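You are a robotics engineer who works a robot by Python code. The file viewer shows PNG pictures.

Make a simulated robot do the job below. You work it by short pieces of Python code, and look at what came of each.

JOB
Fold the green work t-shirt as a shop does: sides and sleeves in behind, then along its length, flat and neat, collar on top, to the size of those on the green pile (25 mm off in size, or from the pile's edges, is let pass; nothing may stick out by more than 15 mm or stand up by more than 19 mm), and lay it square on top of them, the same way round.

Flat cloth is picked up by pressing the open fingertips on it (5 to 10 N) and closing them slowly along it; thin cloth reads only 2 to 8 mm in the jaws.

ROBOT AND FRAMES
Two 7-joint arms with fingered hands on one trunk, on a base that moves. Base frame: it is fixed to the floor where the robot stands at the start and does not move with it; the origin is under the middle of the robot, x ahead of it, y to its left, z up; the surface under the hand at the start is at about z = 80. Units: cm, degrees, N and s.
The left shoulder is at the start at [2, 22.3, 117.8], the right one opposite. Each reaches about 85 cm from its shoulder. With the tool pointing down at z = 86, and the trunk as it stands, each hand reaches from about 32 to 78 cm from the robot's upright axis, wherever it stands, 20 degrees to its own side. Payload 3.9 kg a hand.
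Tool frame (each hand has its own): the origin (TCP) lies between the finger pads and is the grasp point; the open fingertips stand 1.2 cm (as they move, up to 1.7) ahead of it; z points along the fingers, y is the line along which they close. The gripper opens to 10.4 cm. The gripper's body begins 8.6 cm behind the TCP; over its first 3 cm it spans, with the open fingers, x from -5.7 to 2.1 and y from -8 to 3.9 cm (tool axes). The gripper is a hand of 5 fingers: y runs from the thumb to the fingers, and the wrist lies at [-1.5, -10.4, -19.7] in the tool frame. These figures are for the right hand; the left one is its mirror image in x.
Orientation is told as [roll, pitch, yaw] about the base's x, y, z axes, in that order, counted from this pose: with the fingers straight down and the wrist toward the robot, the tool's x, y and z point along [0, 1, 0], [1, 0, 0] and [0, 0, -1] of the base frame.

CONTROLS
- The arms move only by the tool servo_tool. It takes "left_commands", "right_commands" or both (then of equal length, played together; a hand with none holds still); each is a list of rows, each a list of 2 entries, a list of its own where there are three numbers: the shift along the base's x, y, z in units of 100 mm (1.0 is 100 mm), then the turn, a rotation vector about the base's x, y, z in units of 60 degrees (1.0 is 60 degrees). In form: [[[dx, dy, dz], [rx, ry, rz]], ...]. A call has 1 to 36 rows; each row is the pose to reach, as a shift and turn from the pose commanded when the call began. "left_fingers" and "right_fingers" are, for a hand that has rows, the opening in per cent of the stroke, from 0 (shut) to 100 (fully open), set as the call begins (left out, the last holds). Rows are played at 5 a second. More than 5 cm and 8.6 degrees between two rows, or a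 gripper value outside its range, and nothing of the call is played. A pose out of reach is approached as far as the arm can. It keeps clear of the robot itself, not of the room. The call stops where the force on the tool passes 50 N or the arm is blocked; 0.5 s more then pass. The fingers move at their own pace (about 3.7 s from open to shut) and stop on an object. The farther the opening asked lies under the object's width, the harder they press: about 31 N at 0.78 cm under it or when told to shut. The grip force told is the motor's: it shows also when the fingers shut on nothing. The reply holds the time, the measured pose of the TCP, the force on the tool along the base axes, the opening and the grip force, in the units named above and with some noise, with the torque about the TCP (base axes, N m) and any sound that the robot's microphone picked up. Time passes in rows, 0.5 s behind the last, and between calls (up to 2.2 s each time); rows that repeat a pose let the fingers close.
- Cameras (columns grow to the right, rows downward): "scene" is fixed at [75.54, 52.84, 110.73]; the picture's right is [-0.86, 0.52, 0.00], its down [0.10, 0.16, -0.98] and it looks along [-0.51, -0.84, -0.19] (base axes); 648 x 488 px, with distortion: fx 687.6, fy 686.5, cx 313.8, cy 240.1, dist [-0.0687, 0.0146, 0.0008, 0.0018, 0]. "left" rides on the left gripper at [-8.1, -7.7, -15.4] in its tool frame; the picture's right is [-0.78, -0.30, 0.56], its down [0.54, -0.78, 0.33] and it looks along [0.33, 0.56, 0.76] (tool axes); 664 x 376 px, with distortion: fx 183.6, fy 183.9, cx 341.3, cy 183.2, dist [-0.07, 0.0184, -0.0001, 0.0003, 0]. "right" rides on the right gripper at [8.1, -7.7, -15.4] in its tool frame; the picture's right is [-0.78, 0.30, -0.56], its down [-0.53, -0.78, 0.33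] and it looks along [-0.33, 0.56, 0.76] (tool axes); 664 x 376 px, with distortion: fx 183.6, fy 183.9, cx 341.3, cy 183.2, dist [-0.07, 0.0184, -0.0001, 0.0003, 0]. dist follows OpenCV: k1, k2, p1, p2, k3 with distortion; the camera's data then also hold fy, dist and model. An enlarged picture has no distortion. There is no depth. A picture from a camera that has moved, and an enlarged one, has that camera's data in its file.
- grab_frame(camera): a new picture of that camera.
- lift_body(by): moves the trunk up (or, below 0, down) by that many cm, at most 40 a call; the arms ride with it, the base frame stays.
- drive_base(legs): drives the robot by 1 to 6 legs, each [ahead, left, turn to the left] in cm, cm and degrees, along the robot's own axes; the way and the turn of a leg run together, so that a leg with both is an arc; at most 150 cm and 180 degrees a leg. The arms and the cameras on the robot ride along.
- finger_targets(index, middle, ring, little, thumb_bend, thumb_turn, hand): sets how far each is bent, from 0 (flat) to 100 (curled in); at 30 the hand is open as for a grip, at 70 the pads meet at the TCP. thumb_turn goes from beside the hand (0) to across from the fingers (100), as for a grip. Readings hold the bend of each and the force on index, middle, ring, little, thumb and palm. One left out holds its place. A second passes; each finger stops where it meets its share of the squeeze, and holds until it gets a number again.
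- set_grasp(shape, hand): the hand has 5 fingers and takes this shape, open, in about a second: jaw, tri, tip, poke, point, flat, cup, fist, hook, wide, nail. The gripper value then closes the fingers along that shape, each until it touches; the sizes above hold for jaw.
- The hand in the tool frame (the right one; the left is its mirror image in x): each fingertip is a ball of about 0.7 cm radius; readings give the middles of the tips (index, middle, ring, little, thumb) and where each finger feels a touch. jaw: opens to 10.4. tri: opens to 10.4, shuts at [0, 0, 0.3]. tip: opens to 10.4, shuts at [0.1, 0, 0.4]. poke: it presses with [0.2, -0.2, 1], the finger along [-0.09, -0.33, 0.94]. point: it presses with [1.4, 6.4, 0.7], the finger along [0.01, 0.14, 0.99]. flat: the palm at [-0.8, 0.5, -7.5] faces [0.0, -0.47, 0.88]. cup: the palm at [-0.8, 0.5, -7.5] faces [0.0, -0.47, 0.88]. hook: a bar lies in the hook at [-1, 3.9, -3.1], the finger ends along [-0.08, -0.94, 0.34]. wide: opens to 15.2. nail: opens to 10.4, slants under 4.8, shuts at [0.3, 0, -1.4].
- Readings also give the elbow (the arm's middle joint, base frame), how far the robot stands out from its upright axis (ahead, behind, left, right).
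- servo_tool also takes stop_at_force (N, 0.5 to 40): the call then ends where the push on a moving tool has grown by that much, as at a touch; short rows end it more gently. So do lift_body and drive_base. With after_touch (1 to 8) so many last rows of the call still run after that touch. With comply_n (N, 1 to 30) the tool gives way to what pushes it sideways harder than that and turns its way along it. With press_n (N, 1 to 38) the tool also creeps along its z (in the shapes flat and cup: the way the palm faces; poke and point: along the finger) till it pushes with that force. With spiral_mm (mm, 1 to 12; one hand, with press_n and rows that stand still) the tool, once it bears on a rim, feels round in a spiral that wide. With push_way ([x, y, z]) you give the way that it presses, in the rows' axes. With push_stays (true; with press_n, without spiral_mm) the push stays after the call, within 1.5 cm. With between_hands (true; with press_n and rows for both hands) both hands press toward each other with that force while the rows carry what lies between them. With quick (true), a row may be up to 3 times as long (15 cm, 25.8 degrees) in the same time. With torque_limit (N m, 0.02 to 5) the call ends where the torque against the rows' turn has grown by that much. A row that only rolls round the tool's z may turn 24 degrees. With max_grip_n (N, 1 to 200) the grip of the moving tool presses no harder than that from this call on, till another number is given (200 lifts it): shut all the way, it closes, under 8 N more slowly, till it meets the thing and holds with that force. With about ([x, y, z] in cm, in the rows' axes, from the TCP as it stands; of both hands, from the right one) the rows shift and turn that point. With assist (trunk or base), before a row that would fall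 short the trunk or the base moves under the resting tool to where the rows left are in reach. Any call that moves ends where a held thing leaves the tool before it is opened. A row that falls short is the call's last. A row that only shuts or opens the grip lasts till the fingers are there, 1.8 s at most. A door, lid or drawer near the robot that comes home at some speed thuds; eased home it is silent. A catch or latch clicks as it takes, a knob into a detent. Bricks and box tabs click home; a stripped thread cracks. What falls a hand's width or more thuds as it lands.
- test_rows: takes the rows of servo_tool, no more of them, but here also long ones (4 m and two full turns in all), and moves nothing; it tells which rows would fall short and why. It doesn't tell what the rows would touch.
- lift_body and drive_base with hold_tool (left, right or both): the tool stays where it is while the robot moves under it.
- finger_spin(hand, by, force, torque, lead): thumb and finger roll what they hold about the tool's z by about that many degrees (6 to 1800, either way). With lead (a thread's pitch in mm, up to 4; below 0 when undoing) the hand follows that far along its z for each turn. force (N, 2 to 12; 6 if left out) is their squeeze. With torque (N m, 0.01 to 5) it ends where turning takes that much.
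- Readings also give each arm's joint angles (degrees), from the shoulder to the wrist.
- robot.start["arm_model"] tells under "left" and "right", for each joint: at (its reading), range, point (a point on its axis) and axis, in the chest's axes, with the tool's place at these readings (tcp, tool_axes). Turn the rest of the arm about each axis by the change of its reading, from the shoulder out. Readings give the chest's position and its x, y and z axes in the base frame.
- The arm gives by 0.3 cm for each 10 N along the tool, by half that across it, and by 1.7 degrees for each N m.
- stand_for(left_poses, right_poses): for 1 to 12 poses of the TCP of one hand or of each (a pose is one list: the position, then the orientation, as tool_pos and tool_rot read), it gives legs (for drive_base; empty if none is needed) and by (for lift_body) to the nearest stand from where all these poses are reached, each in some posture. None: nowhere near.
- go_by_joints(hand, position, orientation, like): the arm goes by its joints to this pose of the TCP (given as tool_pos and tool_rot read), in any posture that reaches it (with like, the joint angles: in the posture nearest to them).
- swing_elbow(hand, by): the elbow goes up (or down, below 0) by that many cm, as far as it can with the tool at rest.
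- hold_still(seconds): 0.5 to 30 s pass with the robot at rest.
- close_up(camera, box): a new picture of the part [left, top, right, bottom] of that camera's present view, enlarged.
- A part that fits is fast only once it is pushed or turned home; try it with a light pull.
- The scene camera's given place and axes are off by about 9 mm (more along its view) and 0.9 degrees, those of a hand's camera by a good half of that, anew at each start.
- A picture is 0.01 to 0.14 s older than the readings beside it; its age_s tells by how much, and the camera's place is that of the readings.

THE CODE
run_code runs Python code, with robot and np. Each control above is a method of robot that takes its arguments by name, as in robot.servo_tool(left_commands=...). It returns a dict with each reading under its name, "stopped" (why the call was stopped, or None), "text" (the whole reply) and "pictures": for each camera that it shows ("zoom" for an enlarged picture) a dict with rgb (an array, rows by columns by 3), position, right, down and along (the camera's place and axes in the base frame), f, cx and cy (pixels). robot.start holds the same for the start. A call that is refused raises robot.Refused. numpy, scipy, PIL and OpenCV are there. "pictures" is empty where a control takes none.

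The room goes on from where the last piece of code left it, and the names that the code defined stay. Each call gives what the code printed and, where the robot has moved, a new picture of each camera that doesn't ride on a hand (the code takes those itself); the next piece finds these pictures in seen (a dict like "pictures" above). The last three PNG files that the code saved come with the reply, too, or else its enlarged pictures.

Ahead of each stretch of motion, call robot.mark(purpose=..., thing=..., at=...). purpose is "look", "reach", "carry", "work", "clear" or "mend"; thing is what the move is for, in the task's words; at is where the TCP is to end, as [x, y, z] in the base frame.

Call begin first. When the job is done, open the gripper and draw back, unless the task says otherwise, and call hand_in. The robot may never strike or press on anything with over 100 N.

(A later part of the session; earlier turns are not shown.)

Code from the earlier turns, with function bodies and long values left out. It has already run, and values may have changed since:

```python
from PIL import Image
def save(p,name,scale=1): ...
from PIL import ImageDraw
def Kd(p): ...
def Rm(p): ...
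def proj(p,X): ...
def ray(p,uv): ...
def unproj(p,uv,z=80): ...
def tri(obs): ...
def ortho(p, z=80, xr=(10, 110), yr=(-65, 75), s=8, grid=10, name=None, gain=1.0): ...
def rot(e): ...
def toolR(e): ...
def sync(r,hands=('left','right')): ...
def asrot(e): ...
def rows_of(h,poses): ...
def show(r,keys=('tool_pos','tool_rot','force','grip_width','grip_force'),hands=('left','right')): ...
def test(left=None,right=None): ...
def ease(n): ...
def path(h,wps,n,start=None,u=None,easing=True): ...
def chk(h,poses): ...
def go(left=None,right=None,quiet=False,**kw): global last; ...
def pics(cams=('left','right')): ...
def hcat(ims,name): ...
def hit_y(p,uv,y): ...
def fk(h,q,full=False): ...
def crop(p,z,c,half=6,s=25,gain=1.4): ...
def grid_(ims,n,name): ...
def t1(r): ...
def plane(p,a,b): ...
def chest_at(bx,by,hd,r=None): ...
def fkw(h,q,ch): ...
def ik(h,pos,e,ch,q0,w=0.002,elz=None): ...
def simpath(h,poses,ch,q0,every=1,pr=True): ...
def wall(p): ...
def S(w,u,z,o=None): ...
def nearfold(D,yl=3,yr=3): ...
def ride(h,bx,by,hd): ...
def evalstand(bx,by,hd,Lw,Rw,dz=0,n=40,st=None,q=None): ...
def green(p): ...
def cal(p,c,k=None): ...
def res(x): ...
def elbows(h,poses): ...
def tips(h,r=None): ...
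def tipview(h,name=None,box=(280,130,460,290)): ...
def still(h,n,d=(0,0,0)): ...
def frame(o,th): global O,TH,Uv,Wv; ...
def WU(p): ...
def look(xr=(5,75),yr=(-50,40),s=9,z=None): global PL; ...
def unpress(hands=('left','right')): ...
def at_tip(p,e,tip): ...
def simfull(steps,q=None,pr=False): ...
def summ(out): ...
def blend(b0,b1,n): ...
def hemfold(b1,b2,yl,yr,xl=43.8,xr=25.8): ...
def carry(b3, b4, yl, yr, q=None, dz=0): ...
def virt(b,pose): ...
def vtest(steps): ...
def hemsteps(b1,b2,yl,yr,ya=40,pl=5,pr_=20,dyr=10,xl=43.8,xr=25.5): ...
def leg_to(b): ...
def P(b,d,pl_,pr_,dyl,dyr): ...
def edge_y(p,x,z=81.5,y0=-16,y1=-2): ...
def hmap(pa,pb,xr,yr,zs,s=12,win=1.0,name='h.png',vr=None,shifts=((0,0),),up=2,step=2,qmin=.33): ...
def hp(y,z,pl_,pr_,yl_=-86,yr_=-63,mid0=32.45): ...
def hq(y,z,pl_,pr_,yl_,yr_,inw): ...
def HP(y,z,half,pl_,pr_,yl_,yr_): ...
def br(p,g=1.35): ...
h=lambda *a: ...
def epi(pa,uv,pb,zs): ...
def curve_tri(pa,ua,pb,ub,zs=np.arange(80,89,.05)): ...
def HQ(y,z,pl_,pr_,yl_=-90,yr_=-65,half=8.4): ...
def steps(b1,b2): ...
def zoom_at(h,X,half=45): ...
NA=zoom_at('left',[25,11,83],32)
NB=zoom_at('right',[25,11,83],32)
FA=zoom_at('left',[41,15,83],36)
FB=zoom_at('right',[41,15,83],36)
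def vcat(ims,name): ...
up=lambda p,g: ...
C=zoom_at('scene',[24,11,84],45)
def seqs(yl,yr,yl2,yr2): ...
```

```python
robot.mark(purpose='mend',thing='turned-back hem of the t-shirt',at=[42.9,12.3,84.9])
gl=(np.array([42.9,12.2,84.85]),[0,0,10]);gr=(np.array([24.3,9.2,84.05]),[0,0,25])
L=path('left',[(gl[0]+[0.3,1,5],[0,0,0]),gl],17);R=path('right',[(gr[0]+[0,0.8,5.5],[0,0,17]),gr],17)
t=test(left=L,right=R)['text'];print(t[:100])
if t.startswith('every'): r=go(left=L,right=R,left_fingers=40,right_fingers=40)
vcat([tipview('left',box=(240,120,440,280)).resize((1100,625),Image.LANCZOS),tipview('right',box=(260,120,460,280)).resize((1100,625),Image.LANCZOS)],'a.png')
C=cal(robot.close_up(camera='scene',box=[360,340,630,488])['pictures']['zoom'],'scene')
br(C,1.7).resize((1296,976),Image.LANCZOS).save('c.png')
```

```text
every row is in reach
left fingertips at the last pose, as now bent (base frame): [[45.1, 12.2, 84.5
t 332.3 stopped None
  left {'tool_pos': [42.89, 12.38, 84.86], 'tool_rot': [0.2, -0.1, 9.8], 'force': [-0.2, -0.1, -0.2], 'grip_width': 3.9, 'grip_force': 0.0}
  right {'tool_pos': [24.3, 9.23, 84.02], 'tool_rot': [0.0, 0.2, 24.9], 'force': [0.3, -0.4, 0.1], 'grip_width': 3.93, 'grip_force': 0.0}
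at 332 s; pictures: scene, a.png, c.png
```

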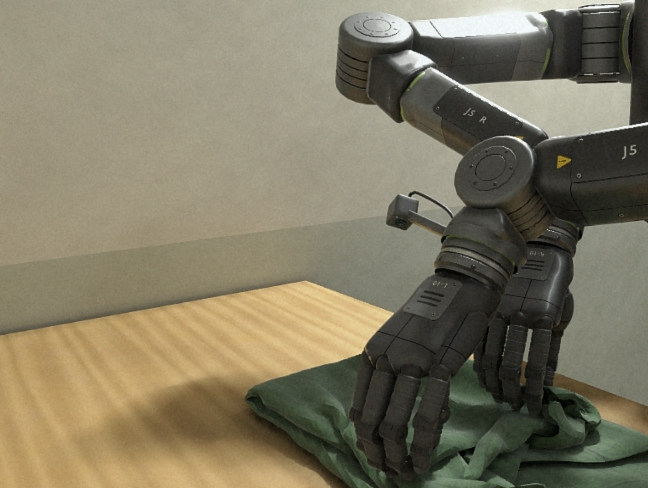

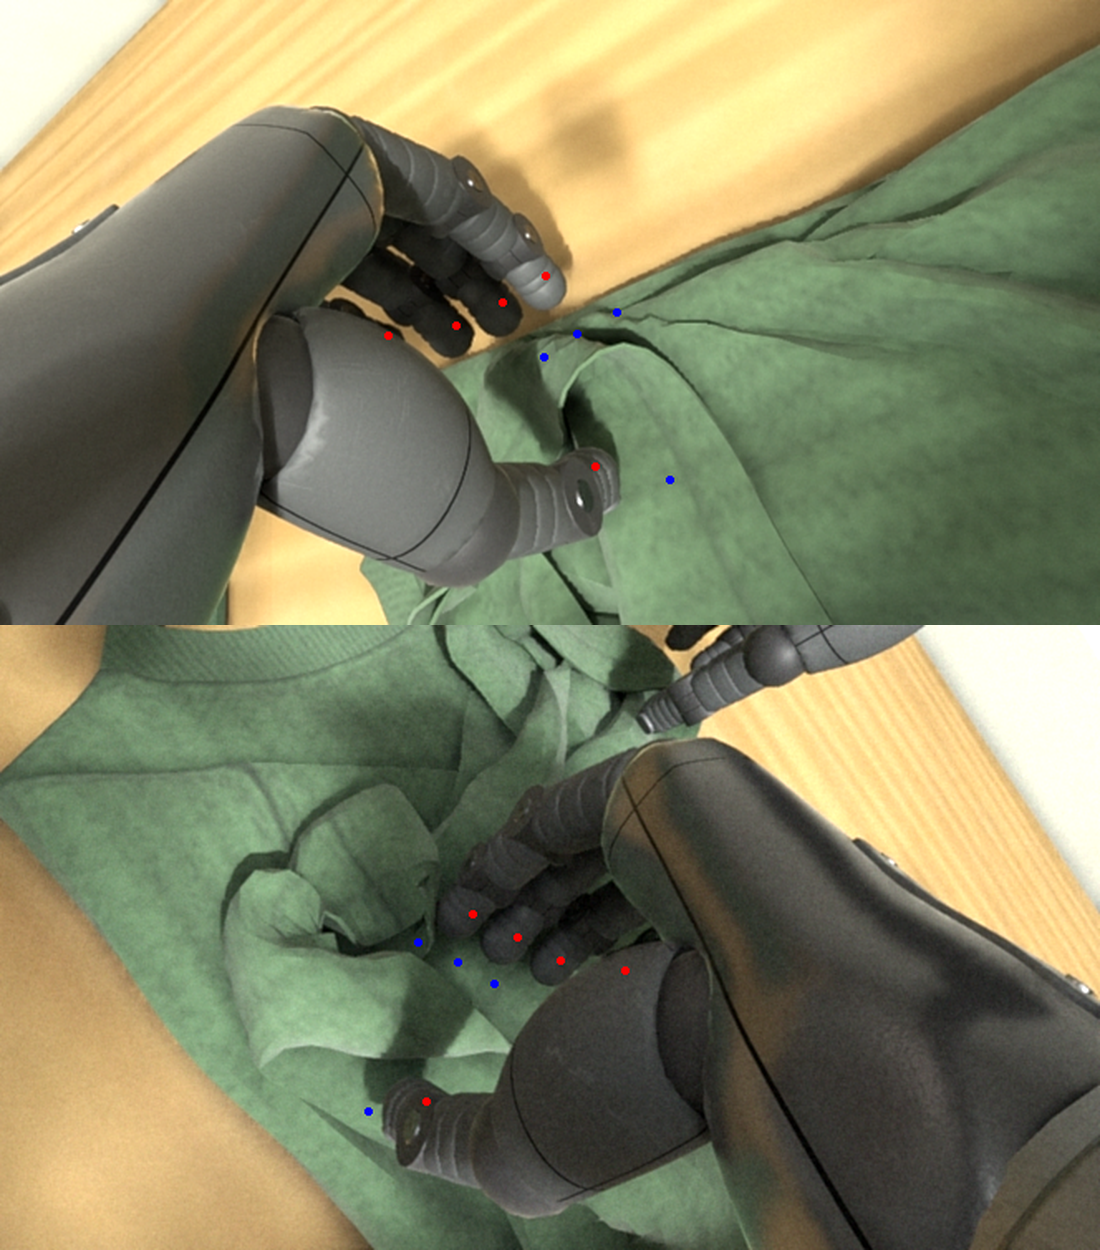

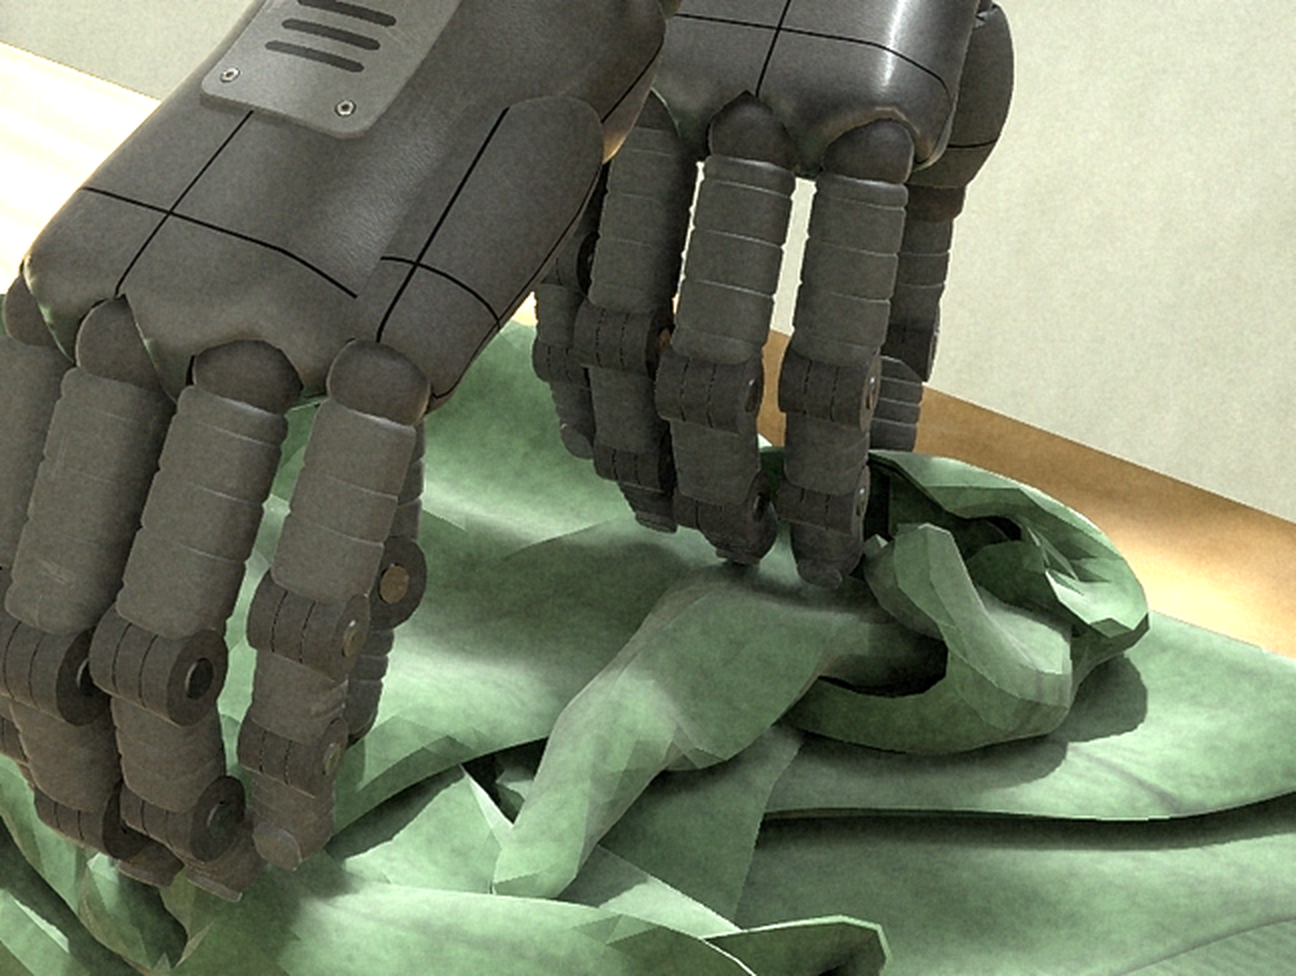

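```python
r=go(left=still('left',12,(0,-0.3,-0.1)),right=still('right',12,(0,0,0)),left_fingers=0,right_fingers=0,max_grip_n=4)
print(r['left_fingertips'],r['right_fingertips'])
if max(r['left_grip_width'],r['right_grip_width'])>0.3:
    r=go(left=still('left',6),right=still('right',6))
robot.mark(purpose='mend',thing='turned-back hem of the t-shirt',at=[43.3,15.3,87.5])
L=path('left',[((43,13,86.8),[0,0,10]),((43.3,15.3,87.6),[0,0,10])],7);R=path('right',[((24.1,10.8,86.3),[0,0,25]),((23.3,14,87.2),[0,0,25])],7)
r=go(left=L,right=R)
vcat([tipview('left',box=(240,120,520,330)).resize((1100,625),Image.LANCZOS),tipview('right',box=(180,90,460,300)).resize((1100,625),Image.LANCZOS)],'a.png')
C=cal(robot.close_up(camera='scene',box=[230,290,648,488])['pictures']['zoom'],'scene')
br(C,1.6).resize((1296,976),Image.LANCZOS).save('c.png')
```

```text
t 336.6 stopped None
  left {'tool_pos': [42.85, 12.08, 84.8], 'tool_rot': [0.2, -0.1, 9.8], 'force': [-0.1, 0.1, 0.0], 'grip_width': 0.0, 'grip_force': 3.9}
  right {'tool_pos': [24.3, 9.22, 84.03], 'tool_rot': [0.1, 0.2, 24.9], 'force': [0.3, -0.4, 0.2], 'grip_width': 0.0, 'grip_force': 4.1}
[[-0.56, 0.29, 0.38], [1.0, 0.03, 0.35], [2.67, 0.06, -0.04], [4.25, 0.08, -1.18], [-0.02, -0.54, 0.26]] [[0.7, 0.43, 0.54], [-1.12, 0.46, 0.46], [-2.87, 0.02, -0.07], [-4.28, 0.13, -1.27], [-0.19, -0.64, 0.42]]
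t 338.6 stopped None
  left {'tool_pos': [43.27, 15.51, 87.64], 'tool_rot': [0.2, -0.1, 9.8], 'force': [-0.3, -0.2, -0.3], 'grip_width': 0.0, 'grip_force': 2.8}
  right {'tool_pos': [23.27, 14.11, 87.25], 'tool_rot': [0.0, 0.2, 24.8], 'force': [0.3, -0.5, 0.1], 'grip_width': 0.0, 'grip_force': 4.2}
at 341 s; pictures: scene, a.png, c.png
```

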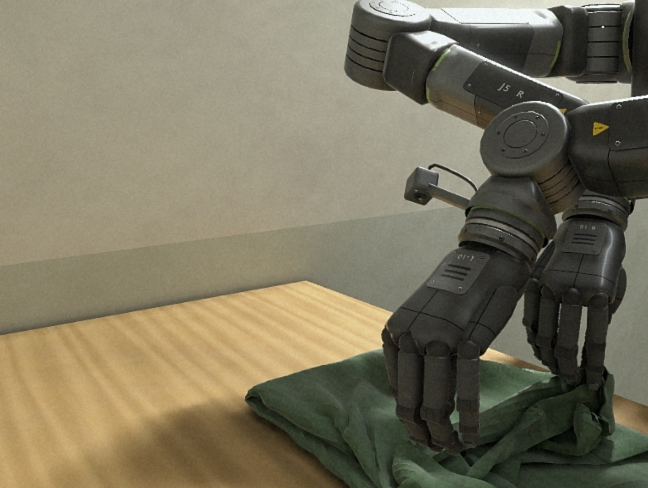

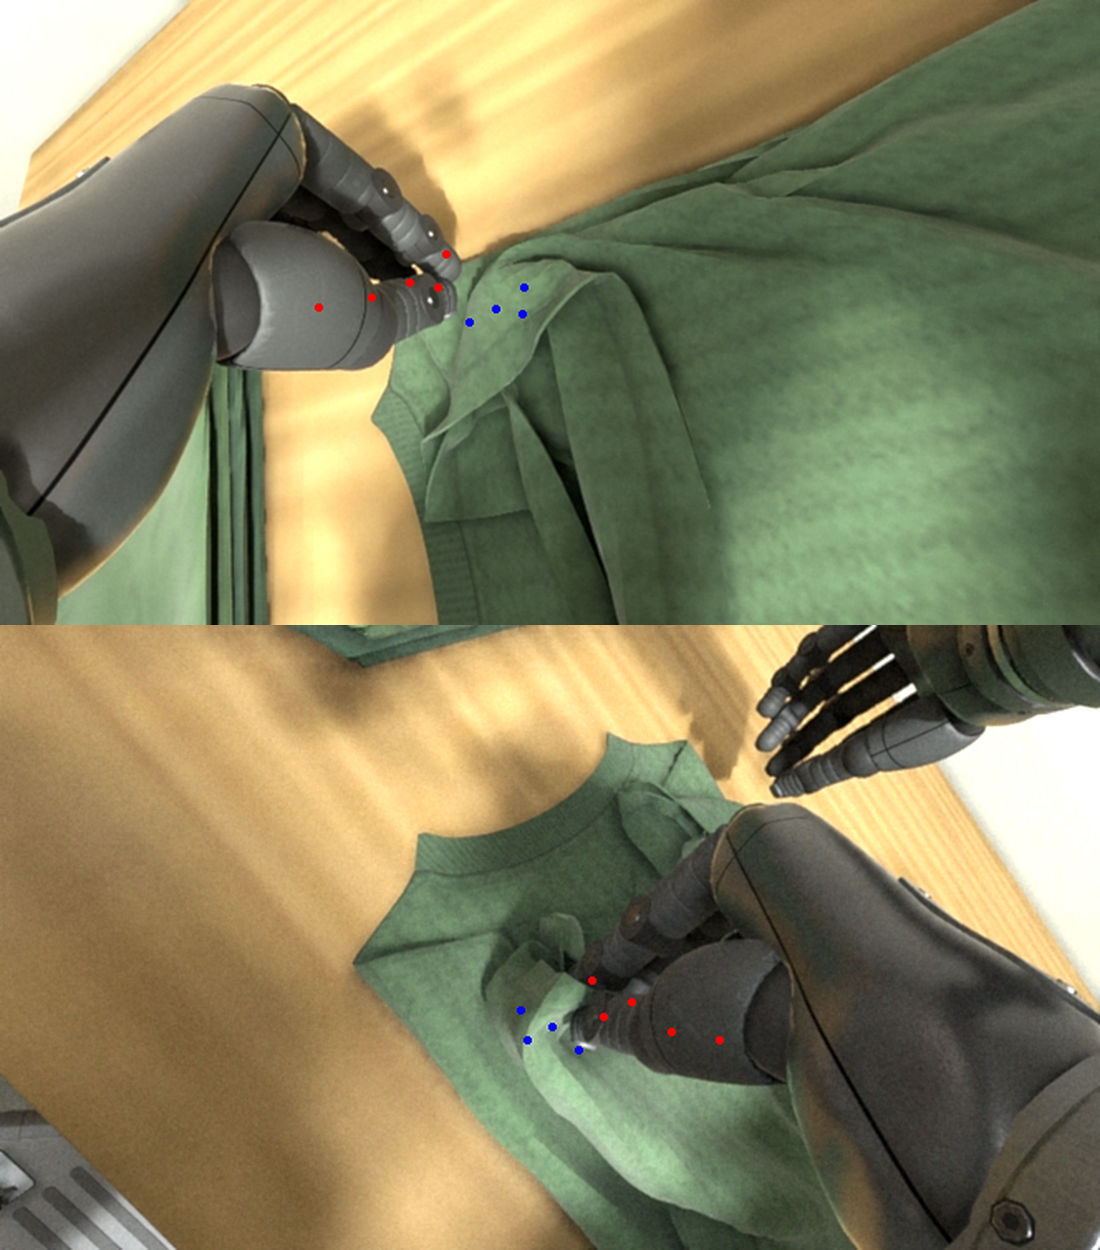

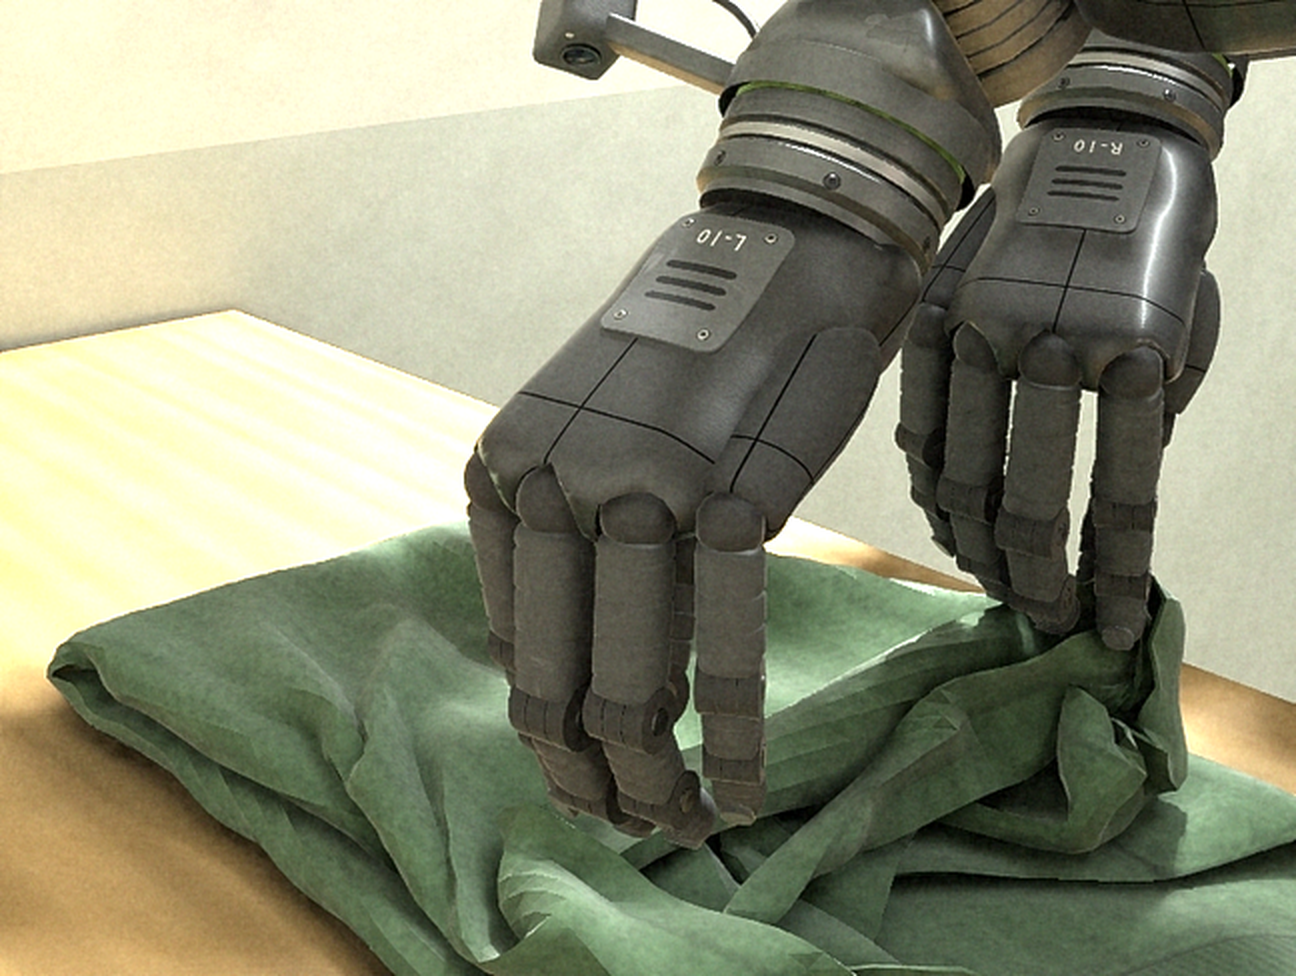

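```python
FA=zoom_at('left',[42,13,84],36);C=zoom_at('scene',[42.5,13,84],45)
pts=np.array([[42.86,11.9,85.4],[43.4,10.6,83.8],[42,13.2,84.8],[41.5,14.3,83.1],[44.4,13.8,84.3],[45.3,15.3,83.1],[39.2,17.8,83.2]])
def marked(p,g,pts,k=2):
    I=br(p,g).resize((p['rgb'].shape[1]*k,p['rgb'].shape[0]*k),Image.LANCZOS);D=ImageDraw.Draw(I)
    for i,q in enumerate(proj(p,pts)*k):D.ellipse([q[0]-3,q[1]-3,q[0]+3,q[1]+3],fill='red');D.text((q[0]+5,q[1]),str(i),fill='yellow')
    return I
marked(FA,1.7,pts).save('a.png');marked(C,1.8,pts).save('c.png')
```

```text
at 343 s; pictures: a.png, c.png
```

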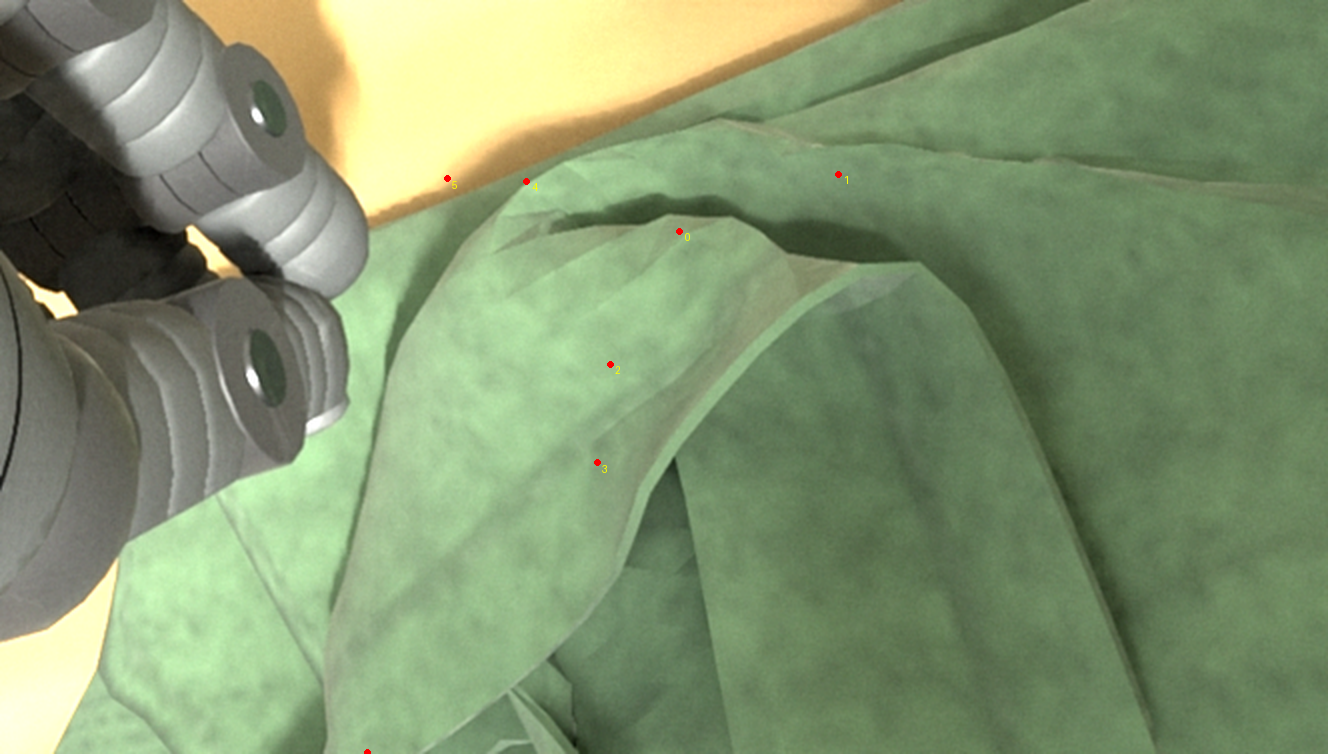

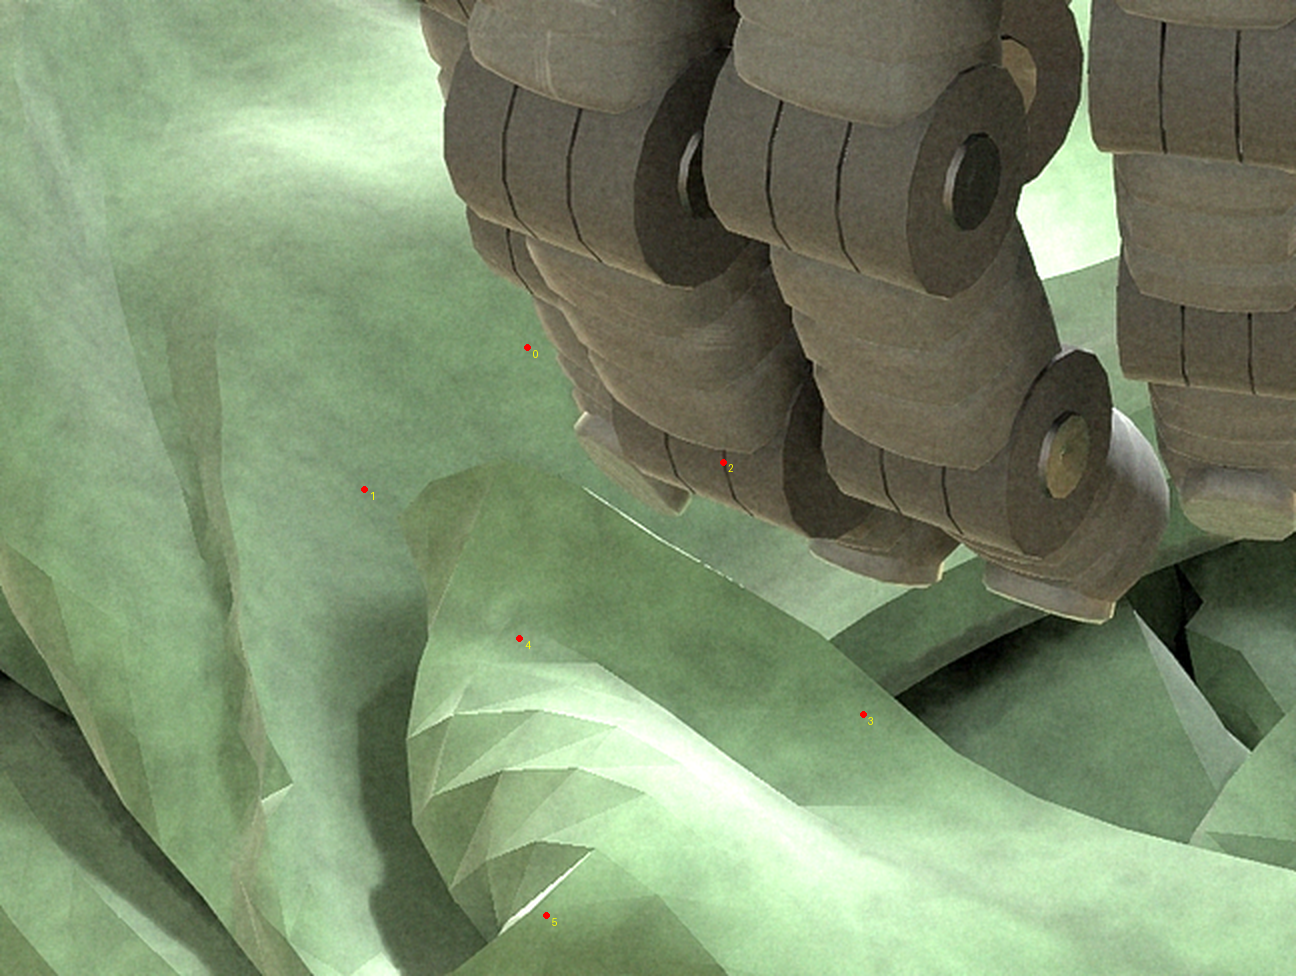

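```python
curve_tri(FA,[(915,265),(850,268),(800,310),(760,350),(700,420),(650,490),(620,575)],C,[(400,520),(425,482),(490,463),(545,470),(590,490),(740,585),(830,640),(950,745),(1040,800)])
curve_tri(FA,[(730,217),(670,215),(600,228),(550,230)],C,[(430,640),(408,740),(415,825),(450,890),(495,935)])
```

```text
(915, 265) [42.3 10.2 83.4] 1.4
(850, 268) [42.4 10.8 83.8] 1.7
(800, 310) [42.1 11.4 83.9] 0.8
(760, 350) [41.9 12.  83.8] 1.5
(700, 420) [41.5 12.9 83.5] 0.2
(650, 490) [41.1 13.8 83.1] 0.9
(620, 575) [40.4 14.6 82.4] 0.2
(730, 217) [44.1 12.4 81.7] 0.5
(670, 215) [44.3 13.1 81.8] 1.1
(600, 228) [44.4 14.  82. ] 14.5
(550, 230) [44.5 14.5 82.3] 32.1
at 343 s; pictures: none, as the robot has not moved
```

```python
robot.mark(purpose='mend',thing='turned-back hem of the t-shirt',at=[42.7,11.3,83.6])
L=path('left',[((42.8,11.5,86.5),[0,0,10]),((42.7,11.2,83.6),[0,0,10])],9)
r=go(left=L,left_fingers=38,quiet=True)
a=tipview('left',box=(280,140,420,260))
r=go(left=still('left',12),left_fingers=0,max_grip_n=6)
b=tipview('left',box=(280,140,420,260))
r=go(left=path('left',[((42.9,12.5,86),[0,0,10]),((43.3,15,87.3),[0,0,10])],7))
hcat([a,b],'b.png')
tipview('left',box=(240,120,520,330)).resize((1100,625),Image.LANCZOS).save('a.png')
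C=cal(robot.close_up(camera='scene',box=[230,290,648,488])['pictures']['zoom'],'scene')
br(C,1.6).resize((1296,976),Image.LANCZOS).save('c.png')
```

```text
t 350.1 stopped None
  left {'tool_pos': [42.67, 11.42, 83.66], 'tool_rot': [0.2, -0.1, 9.8], 'force': [-0.5, 0.2, -0.2], 'grip_width': 0.0, 'grip_force': 5.9}
  right {'tool_pos': [23.27, 14.09, 87.23], 'tool_rot': [0.0, 0.2, 24.9], 'force': [0.3, -0.5, 0.0], 'grip_width': 0.0, 'grip_force': 4.7}
t 352.0 stopped None
  left {'tool_pos': [43.26, 15.23, 87.32], 'tool_rot': [0.2, -0.1, 9.8], 'force': [-0.4, -0.2, -0.2], 'grip_width': 0.0, 'grip_force': 6.2}
  right {'tool_pos': [23.27, 14.12, 87.23], 'tool_rot': [0.0, 0.2, 24.9], 'force': [0.4, -0.4, 0.1], 'grip_width': 0.0, 'grip_force': 4.2}
at 353 s; pictures: scene, b.png, a.png, c.png
```

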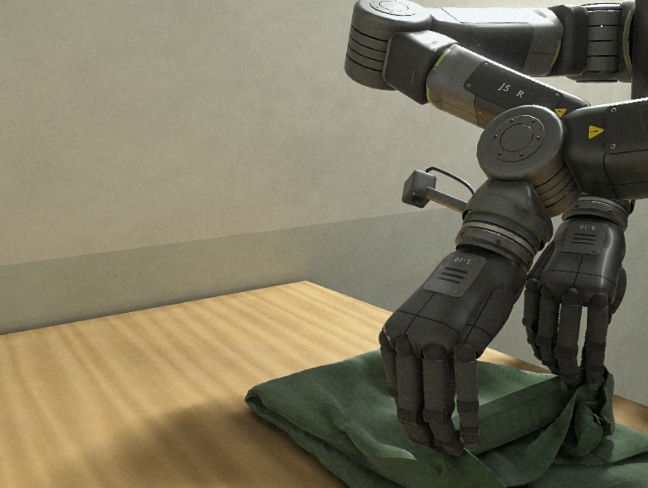

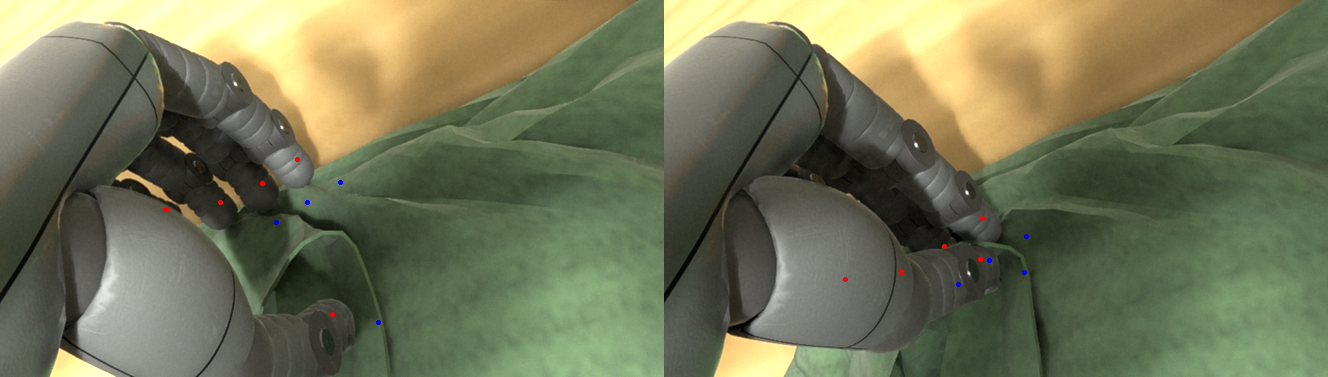

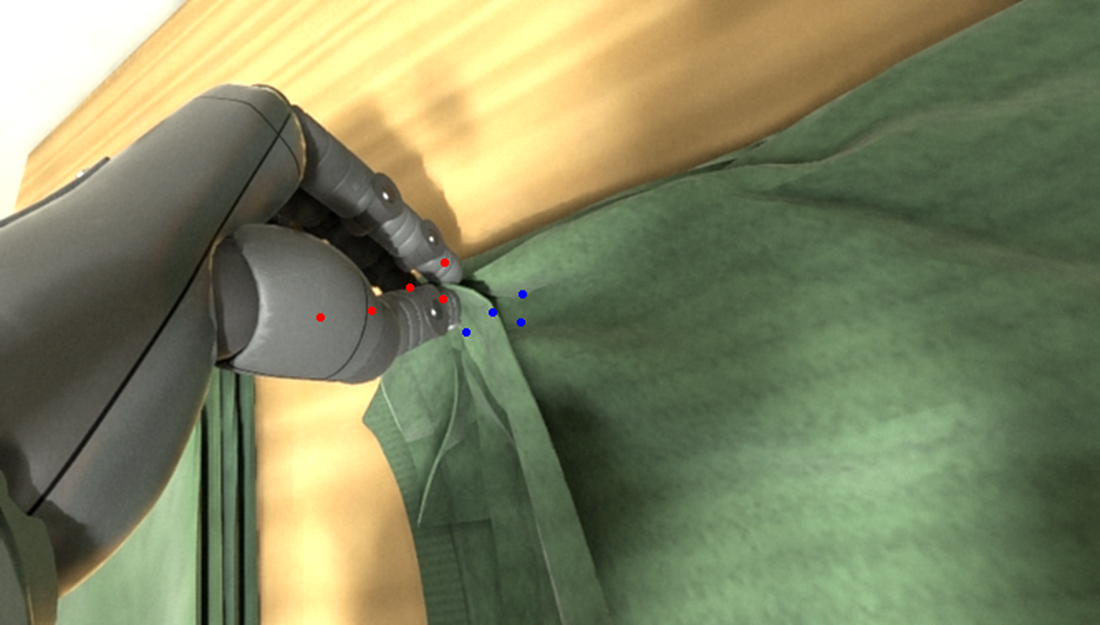

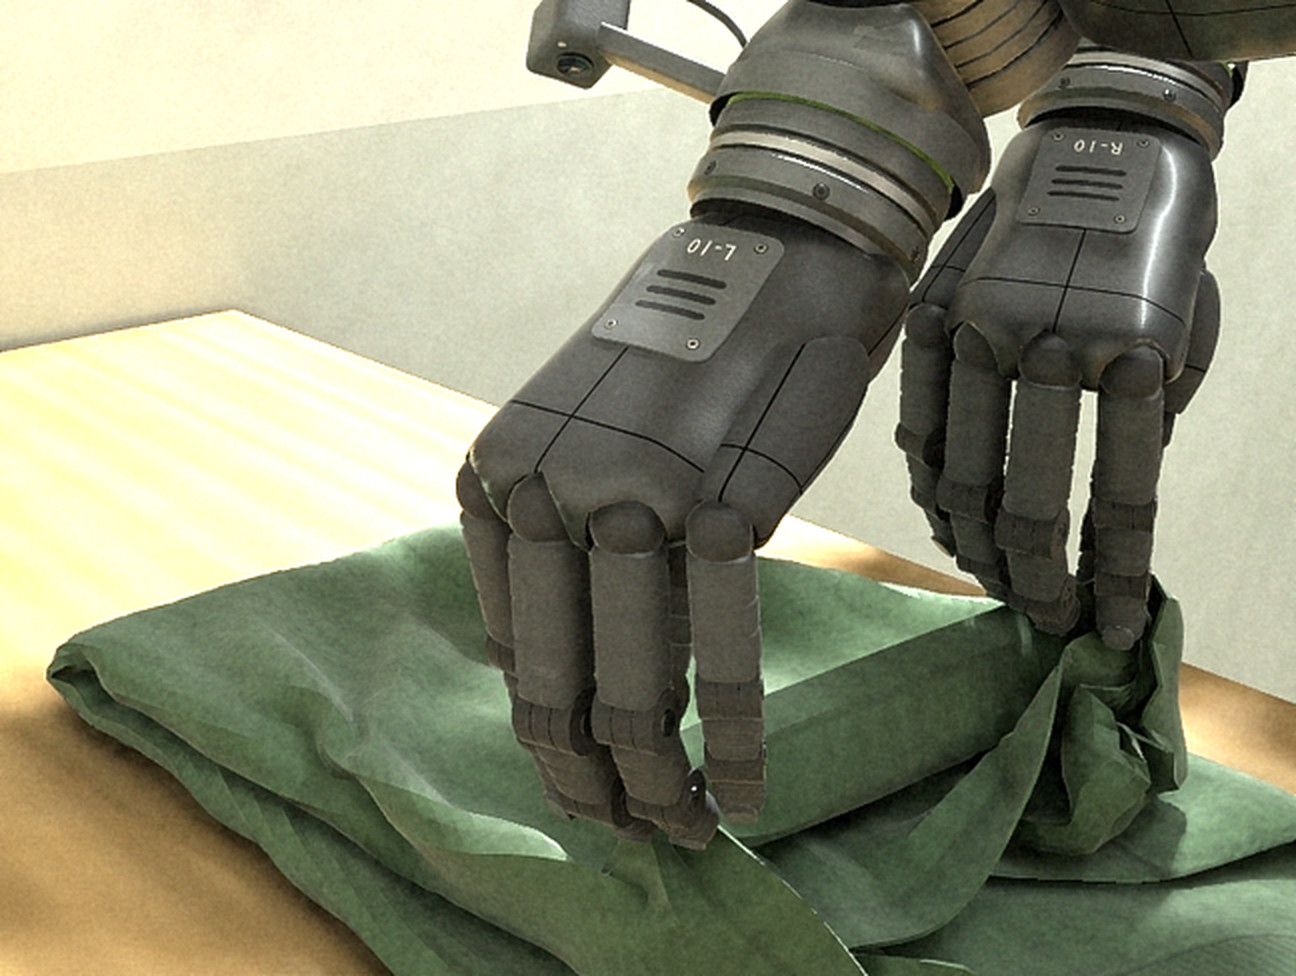

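```python
robot.mark(purpose='work',thing='hem of the t-shirt (lay it on the shoulders)',at=[43.2,19.3,89.5])
L=path('left',[((43.2,19.3,89.5),[0,0,5])],7);R=path('right',[((22.8,18.3,89.5),[0,0,30])],7)
t=test(left=L,right=R)['text'];print(t[:100])
if t.startswith('every'): r=go(left=L,right=R)
PL=pics();PL={c:cal(PL[c],c) for c in PL}
vcat([br(PL[c],1.5).resize((1162,658),Image.LANCZOS) for c in PL],'g.png')
C=cal(robot.close_up(camera='scene',box=[230,290,648,488])['pictures']['zoom'],'scene')
br(C,1.7).resize((1296,976),Image.LANCZOS).save('c.png')
```

```text
every row is in reach
left fingertips at the last pose, as now bent (base frame): [[43.5, 18.9, 89.2
t 355.0 stopped None
  left {'tool_pos': [43.13, 19.57, 89.55], 'tool_rot': [0.2, 0.1, 5.2], 'force': [-0.5, -0.4, -0.3], 'grip_width': 0.0, 'grip_force': 6.1}
  right {'tool_pos': [22.72, 18.35, 89.52], 'tool_rot': [0.2, 0.2, 29.9], 'force': [0.4, -0.7, 0.0], 'grip_width': 0.0, 'grip_force': 3.7}
at 357 s; pictures: scene, g.png, c.png
```

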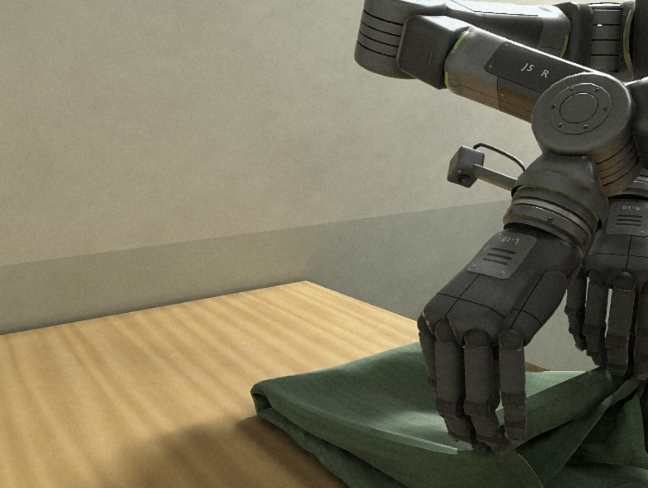

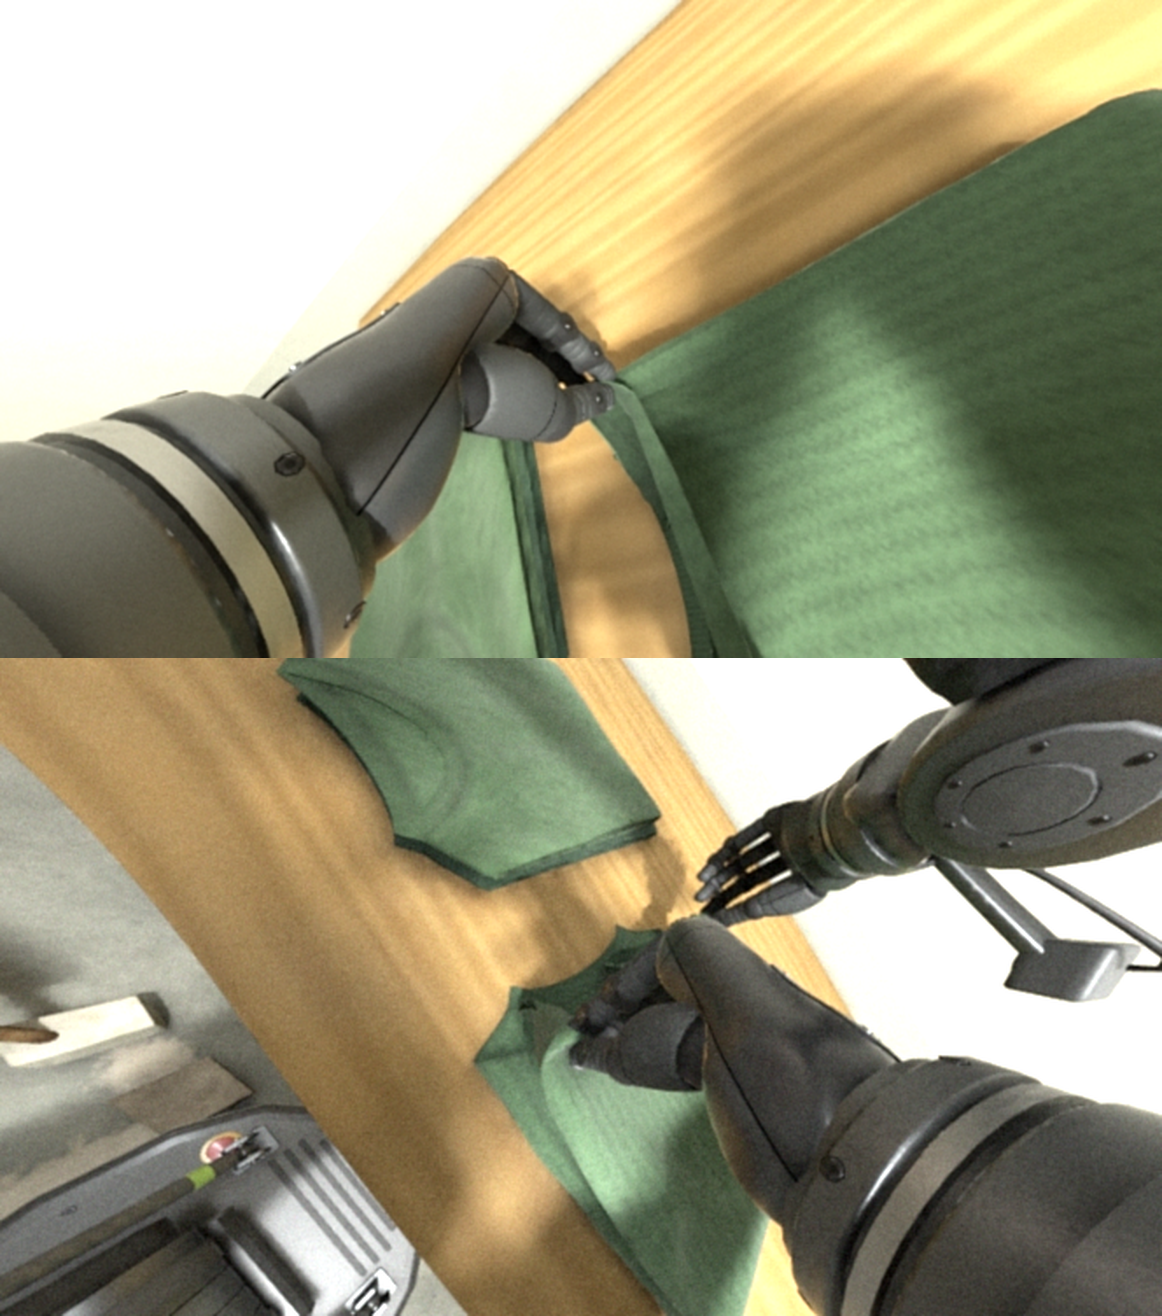

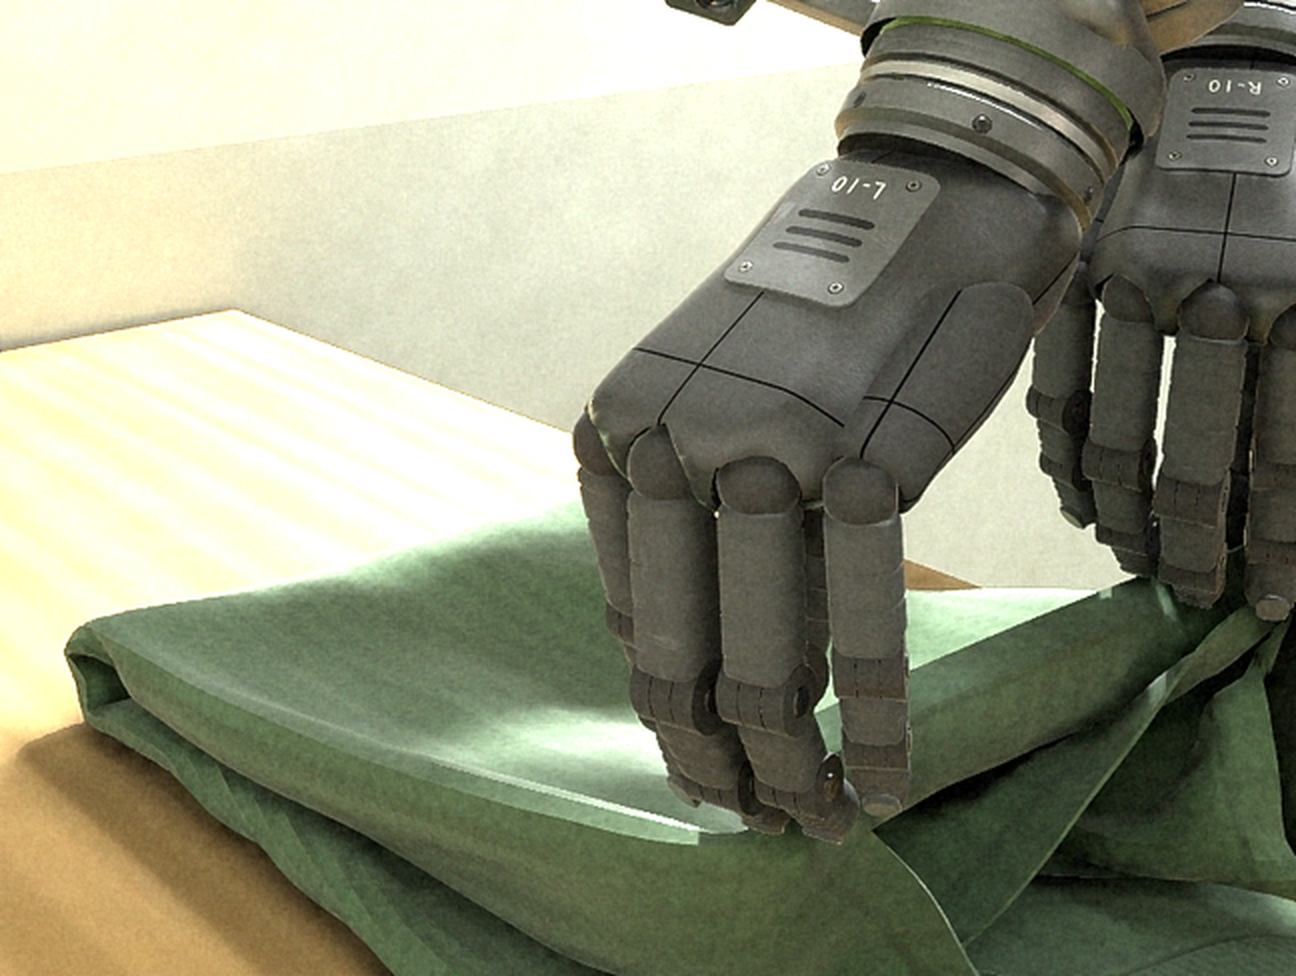

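```python
L=path('left',[((43.4,20.3,86),[0,0,5]),((43.5,20.6,83.3),[0,0,5])],8);R=path('right',[((22.6,19.3,86),[0,0,30]),((22.5,19.6,83.3),[0,0,30])],8)
t=test(left=L,right=R)['text'];print(t[:100])
if t.startswith('every'): r=go(left=L,right=R)
PL=pics();PL={c:cal(PL[c],c) for c in PL}
vcat([tipview('left',box=(240,120,560,376)).resize((1100,625),Image.LANCZOS),tipview('right',box=(220,120,460,330)).resize((1100,625),Image.LANCZOS)],'a.png')
C=cal(robot.close_up(camera='scene',box=[230,290,648,488])['pictures']['zoom'],'scene')
br(C,1.7).resize((1296,976),Image.LANCZOS).save('c.png')
```

```text
every row is in reach
left fingertips at the last pose, as now bent (base frame): [[43.8, 20.2, 83.0
t 360.1 stopped None
  left {'tool_pos': [43.41, 20.83, 83.35], 'tool_rot': [0.2, 0.2, 5.2], 'force': [-0.5, -0.4, 0.1], 'grip_width': 0.0, 'grip_force': 6.7}
  right {'tool_pos': [22.39, 19.64, 83.29], 'tool_rot': [0.2, 0.2, 29.9], 'force': [0.7, -0.6, 0.6], 'grip_width': 0.0, 'grip_force': 3.4}
at 364 s; pictures: scene, a.png, c.png
```

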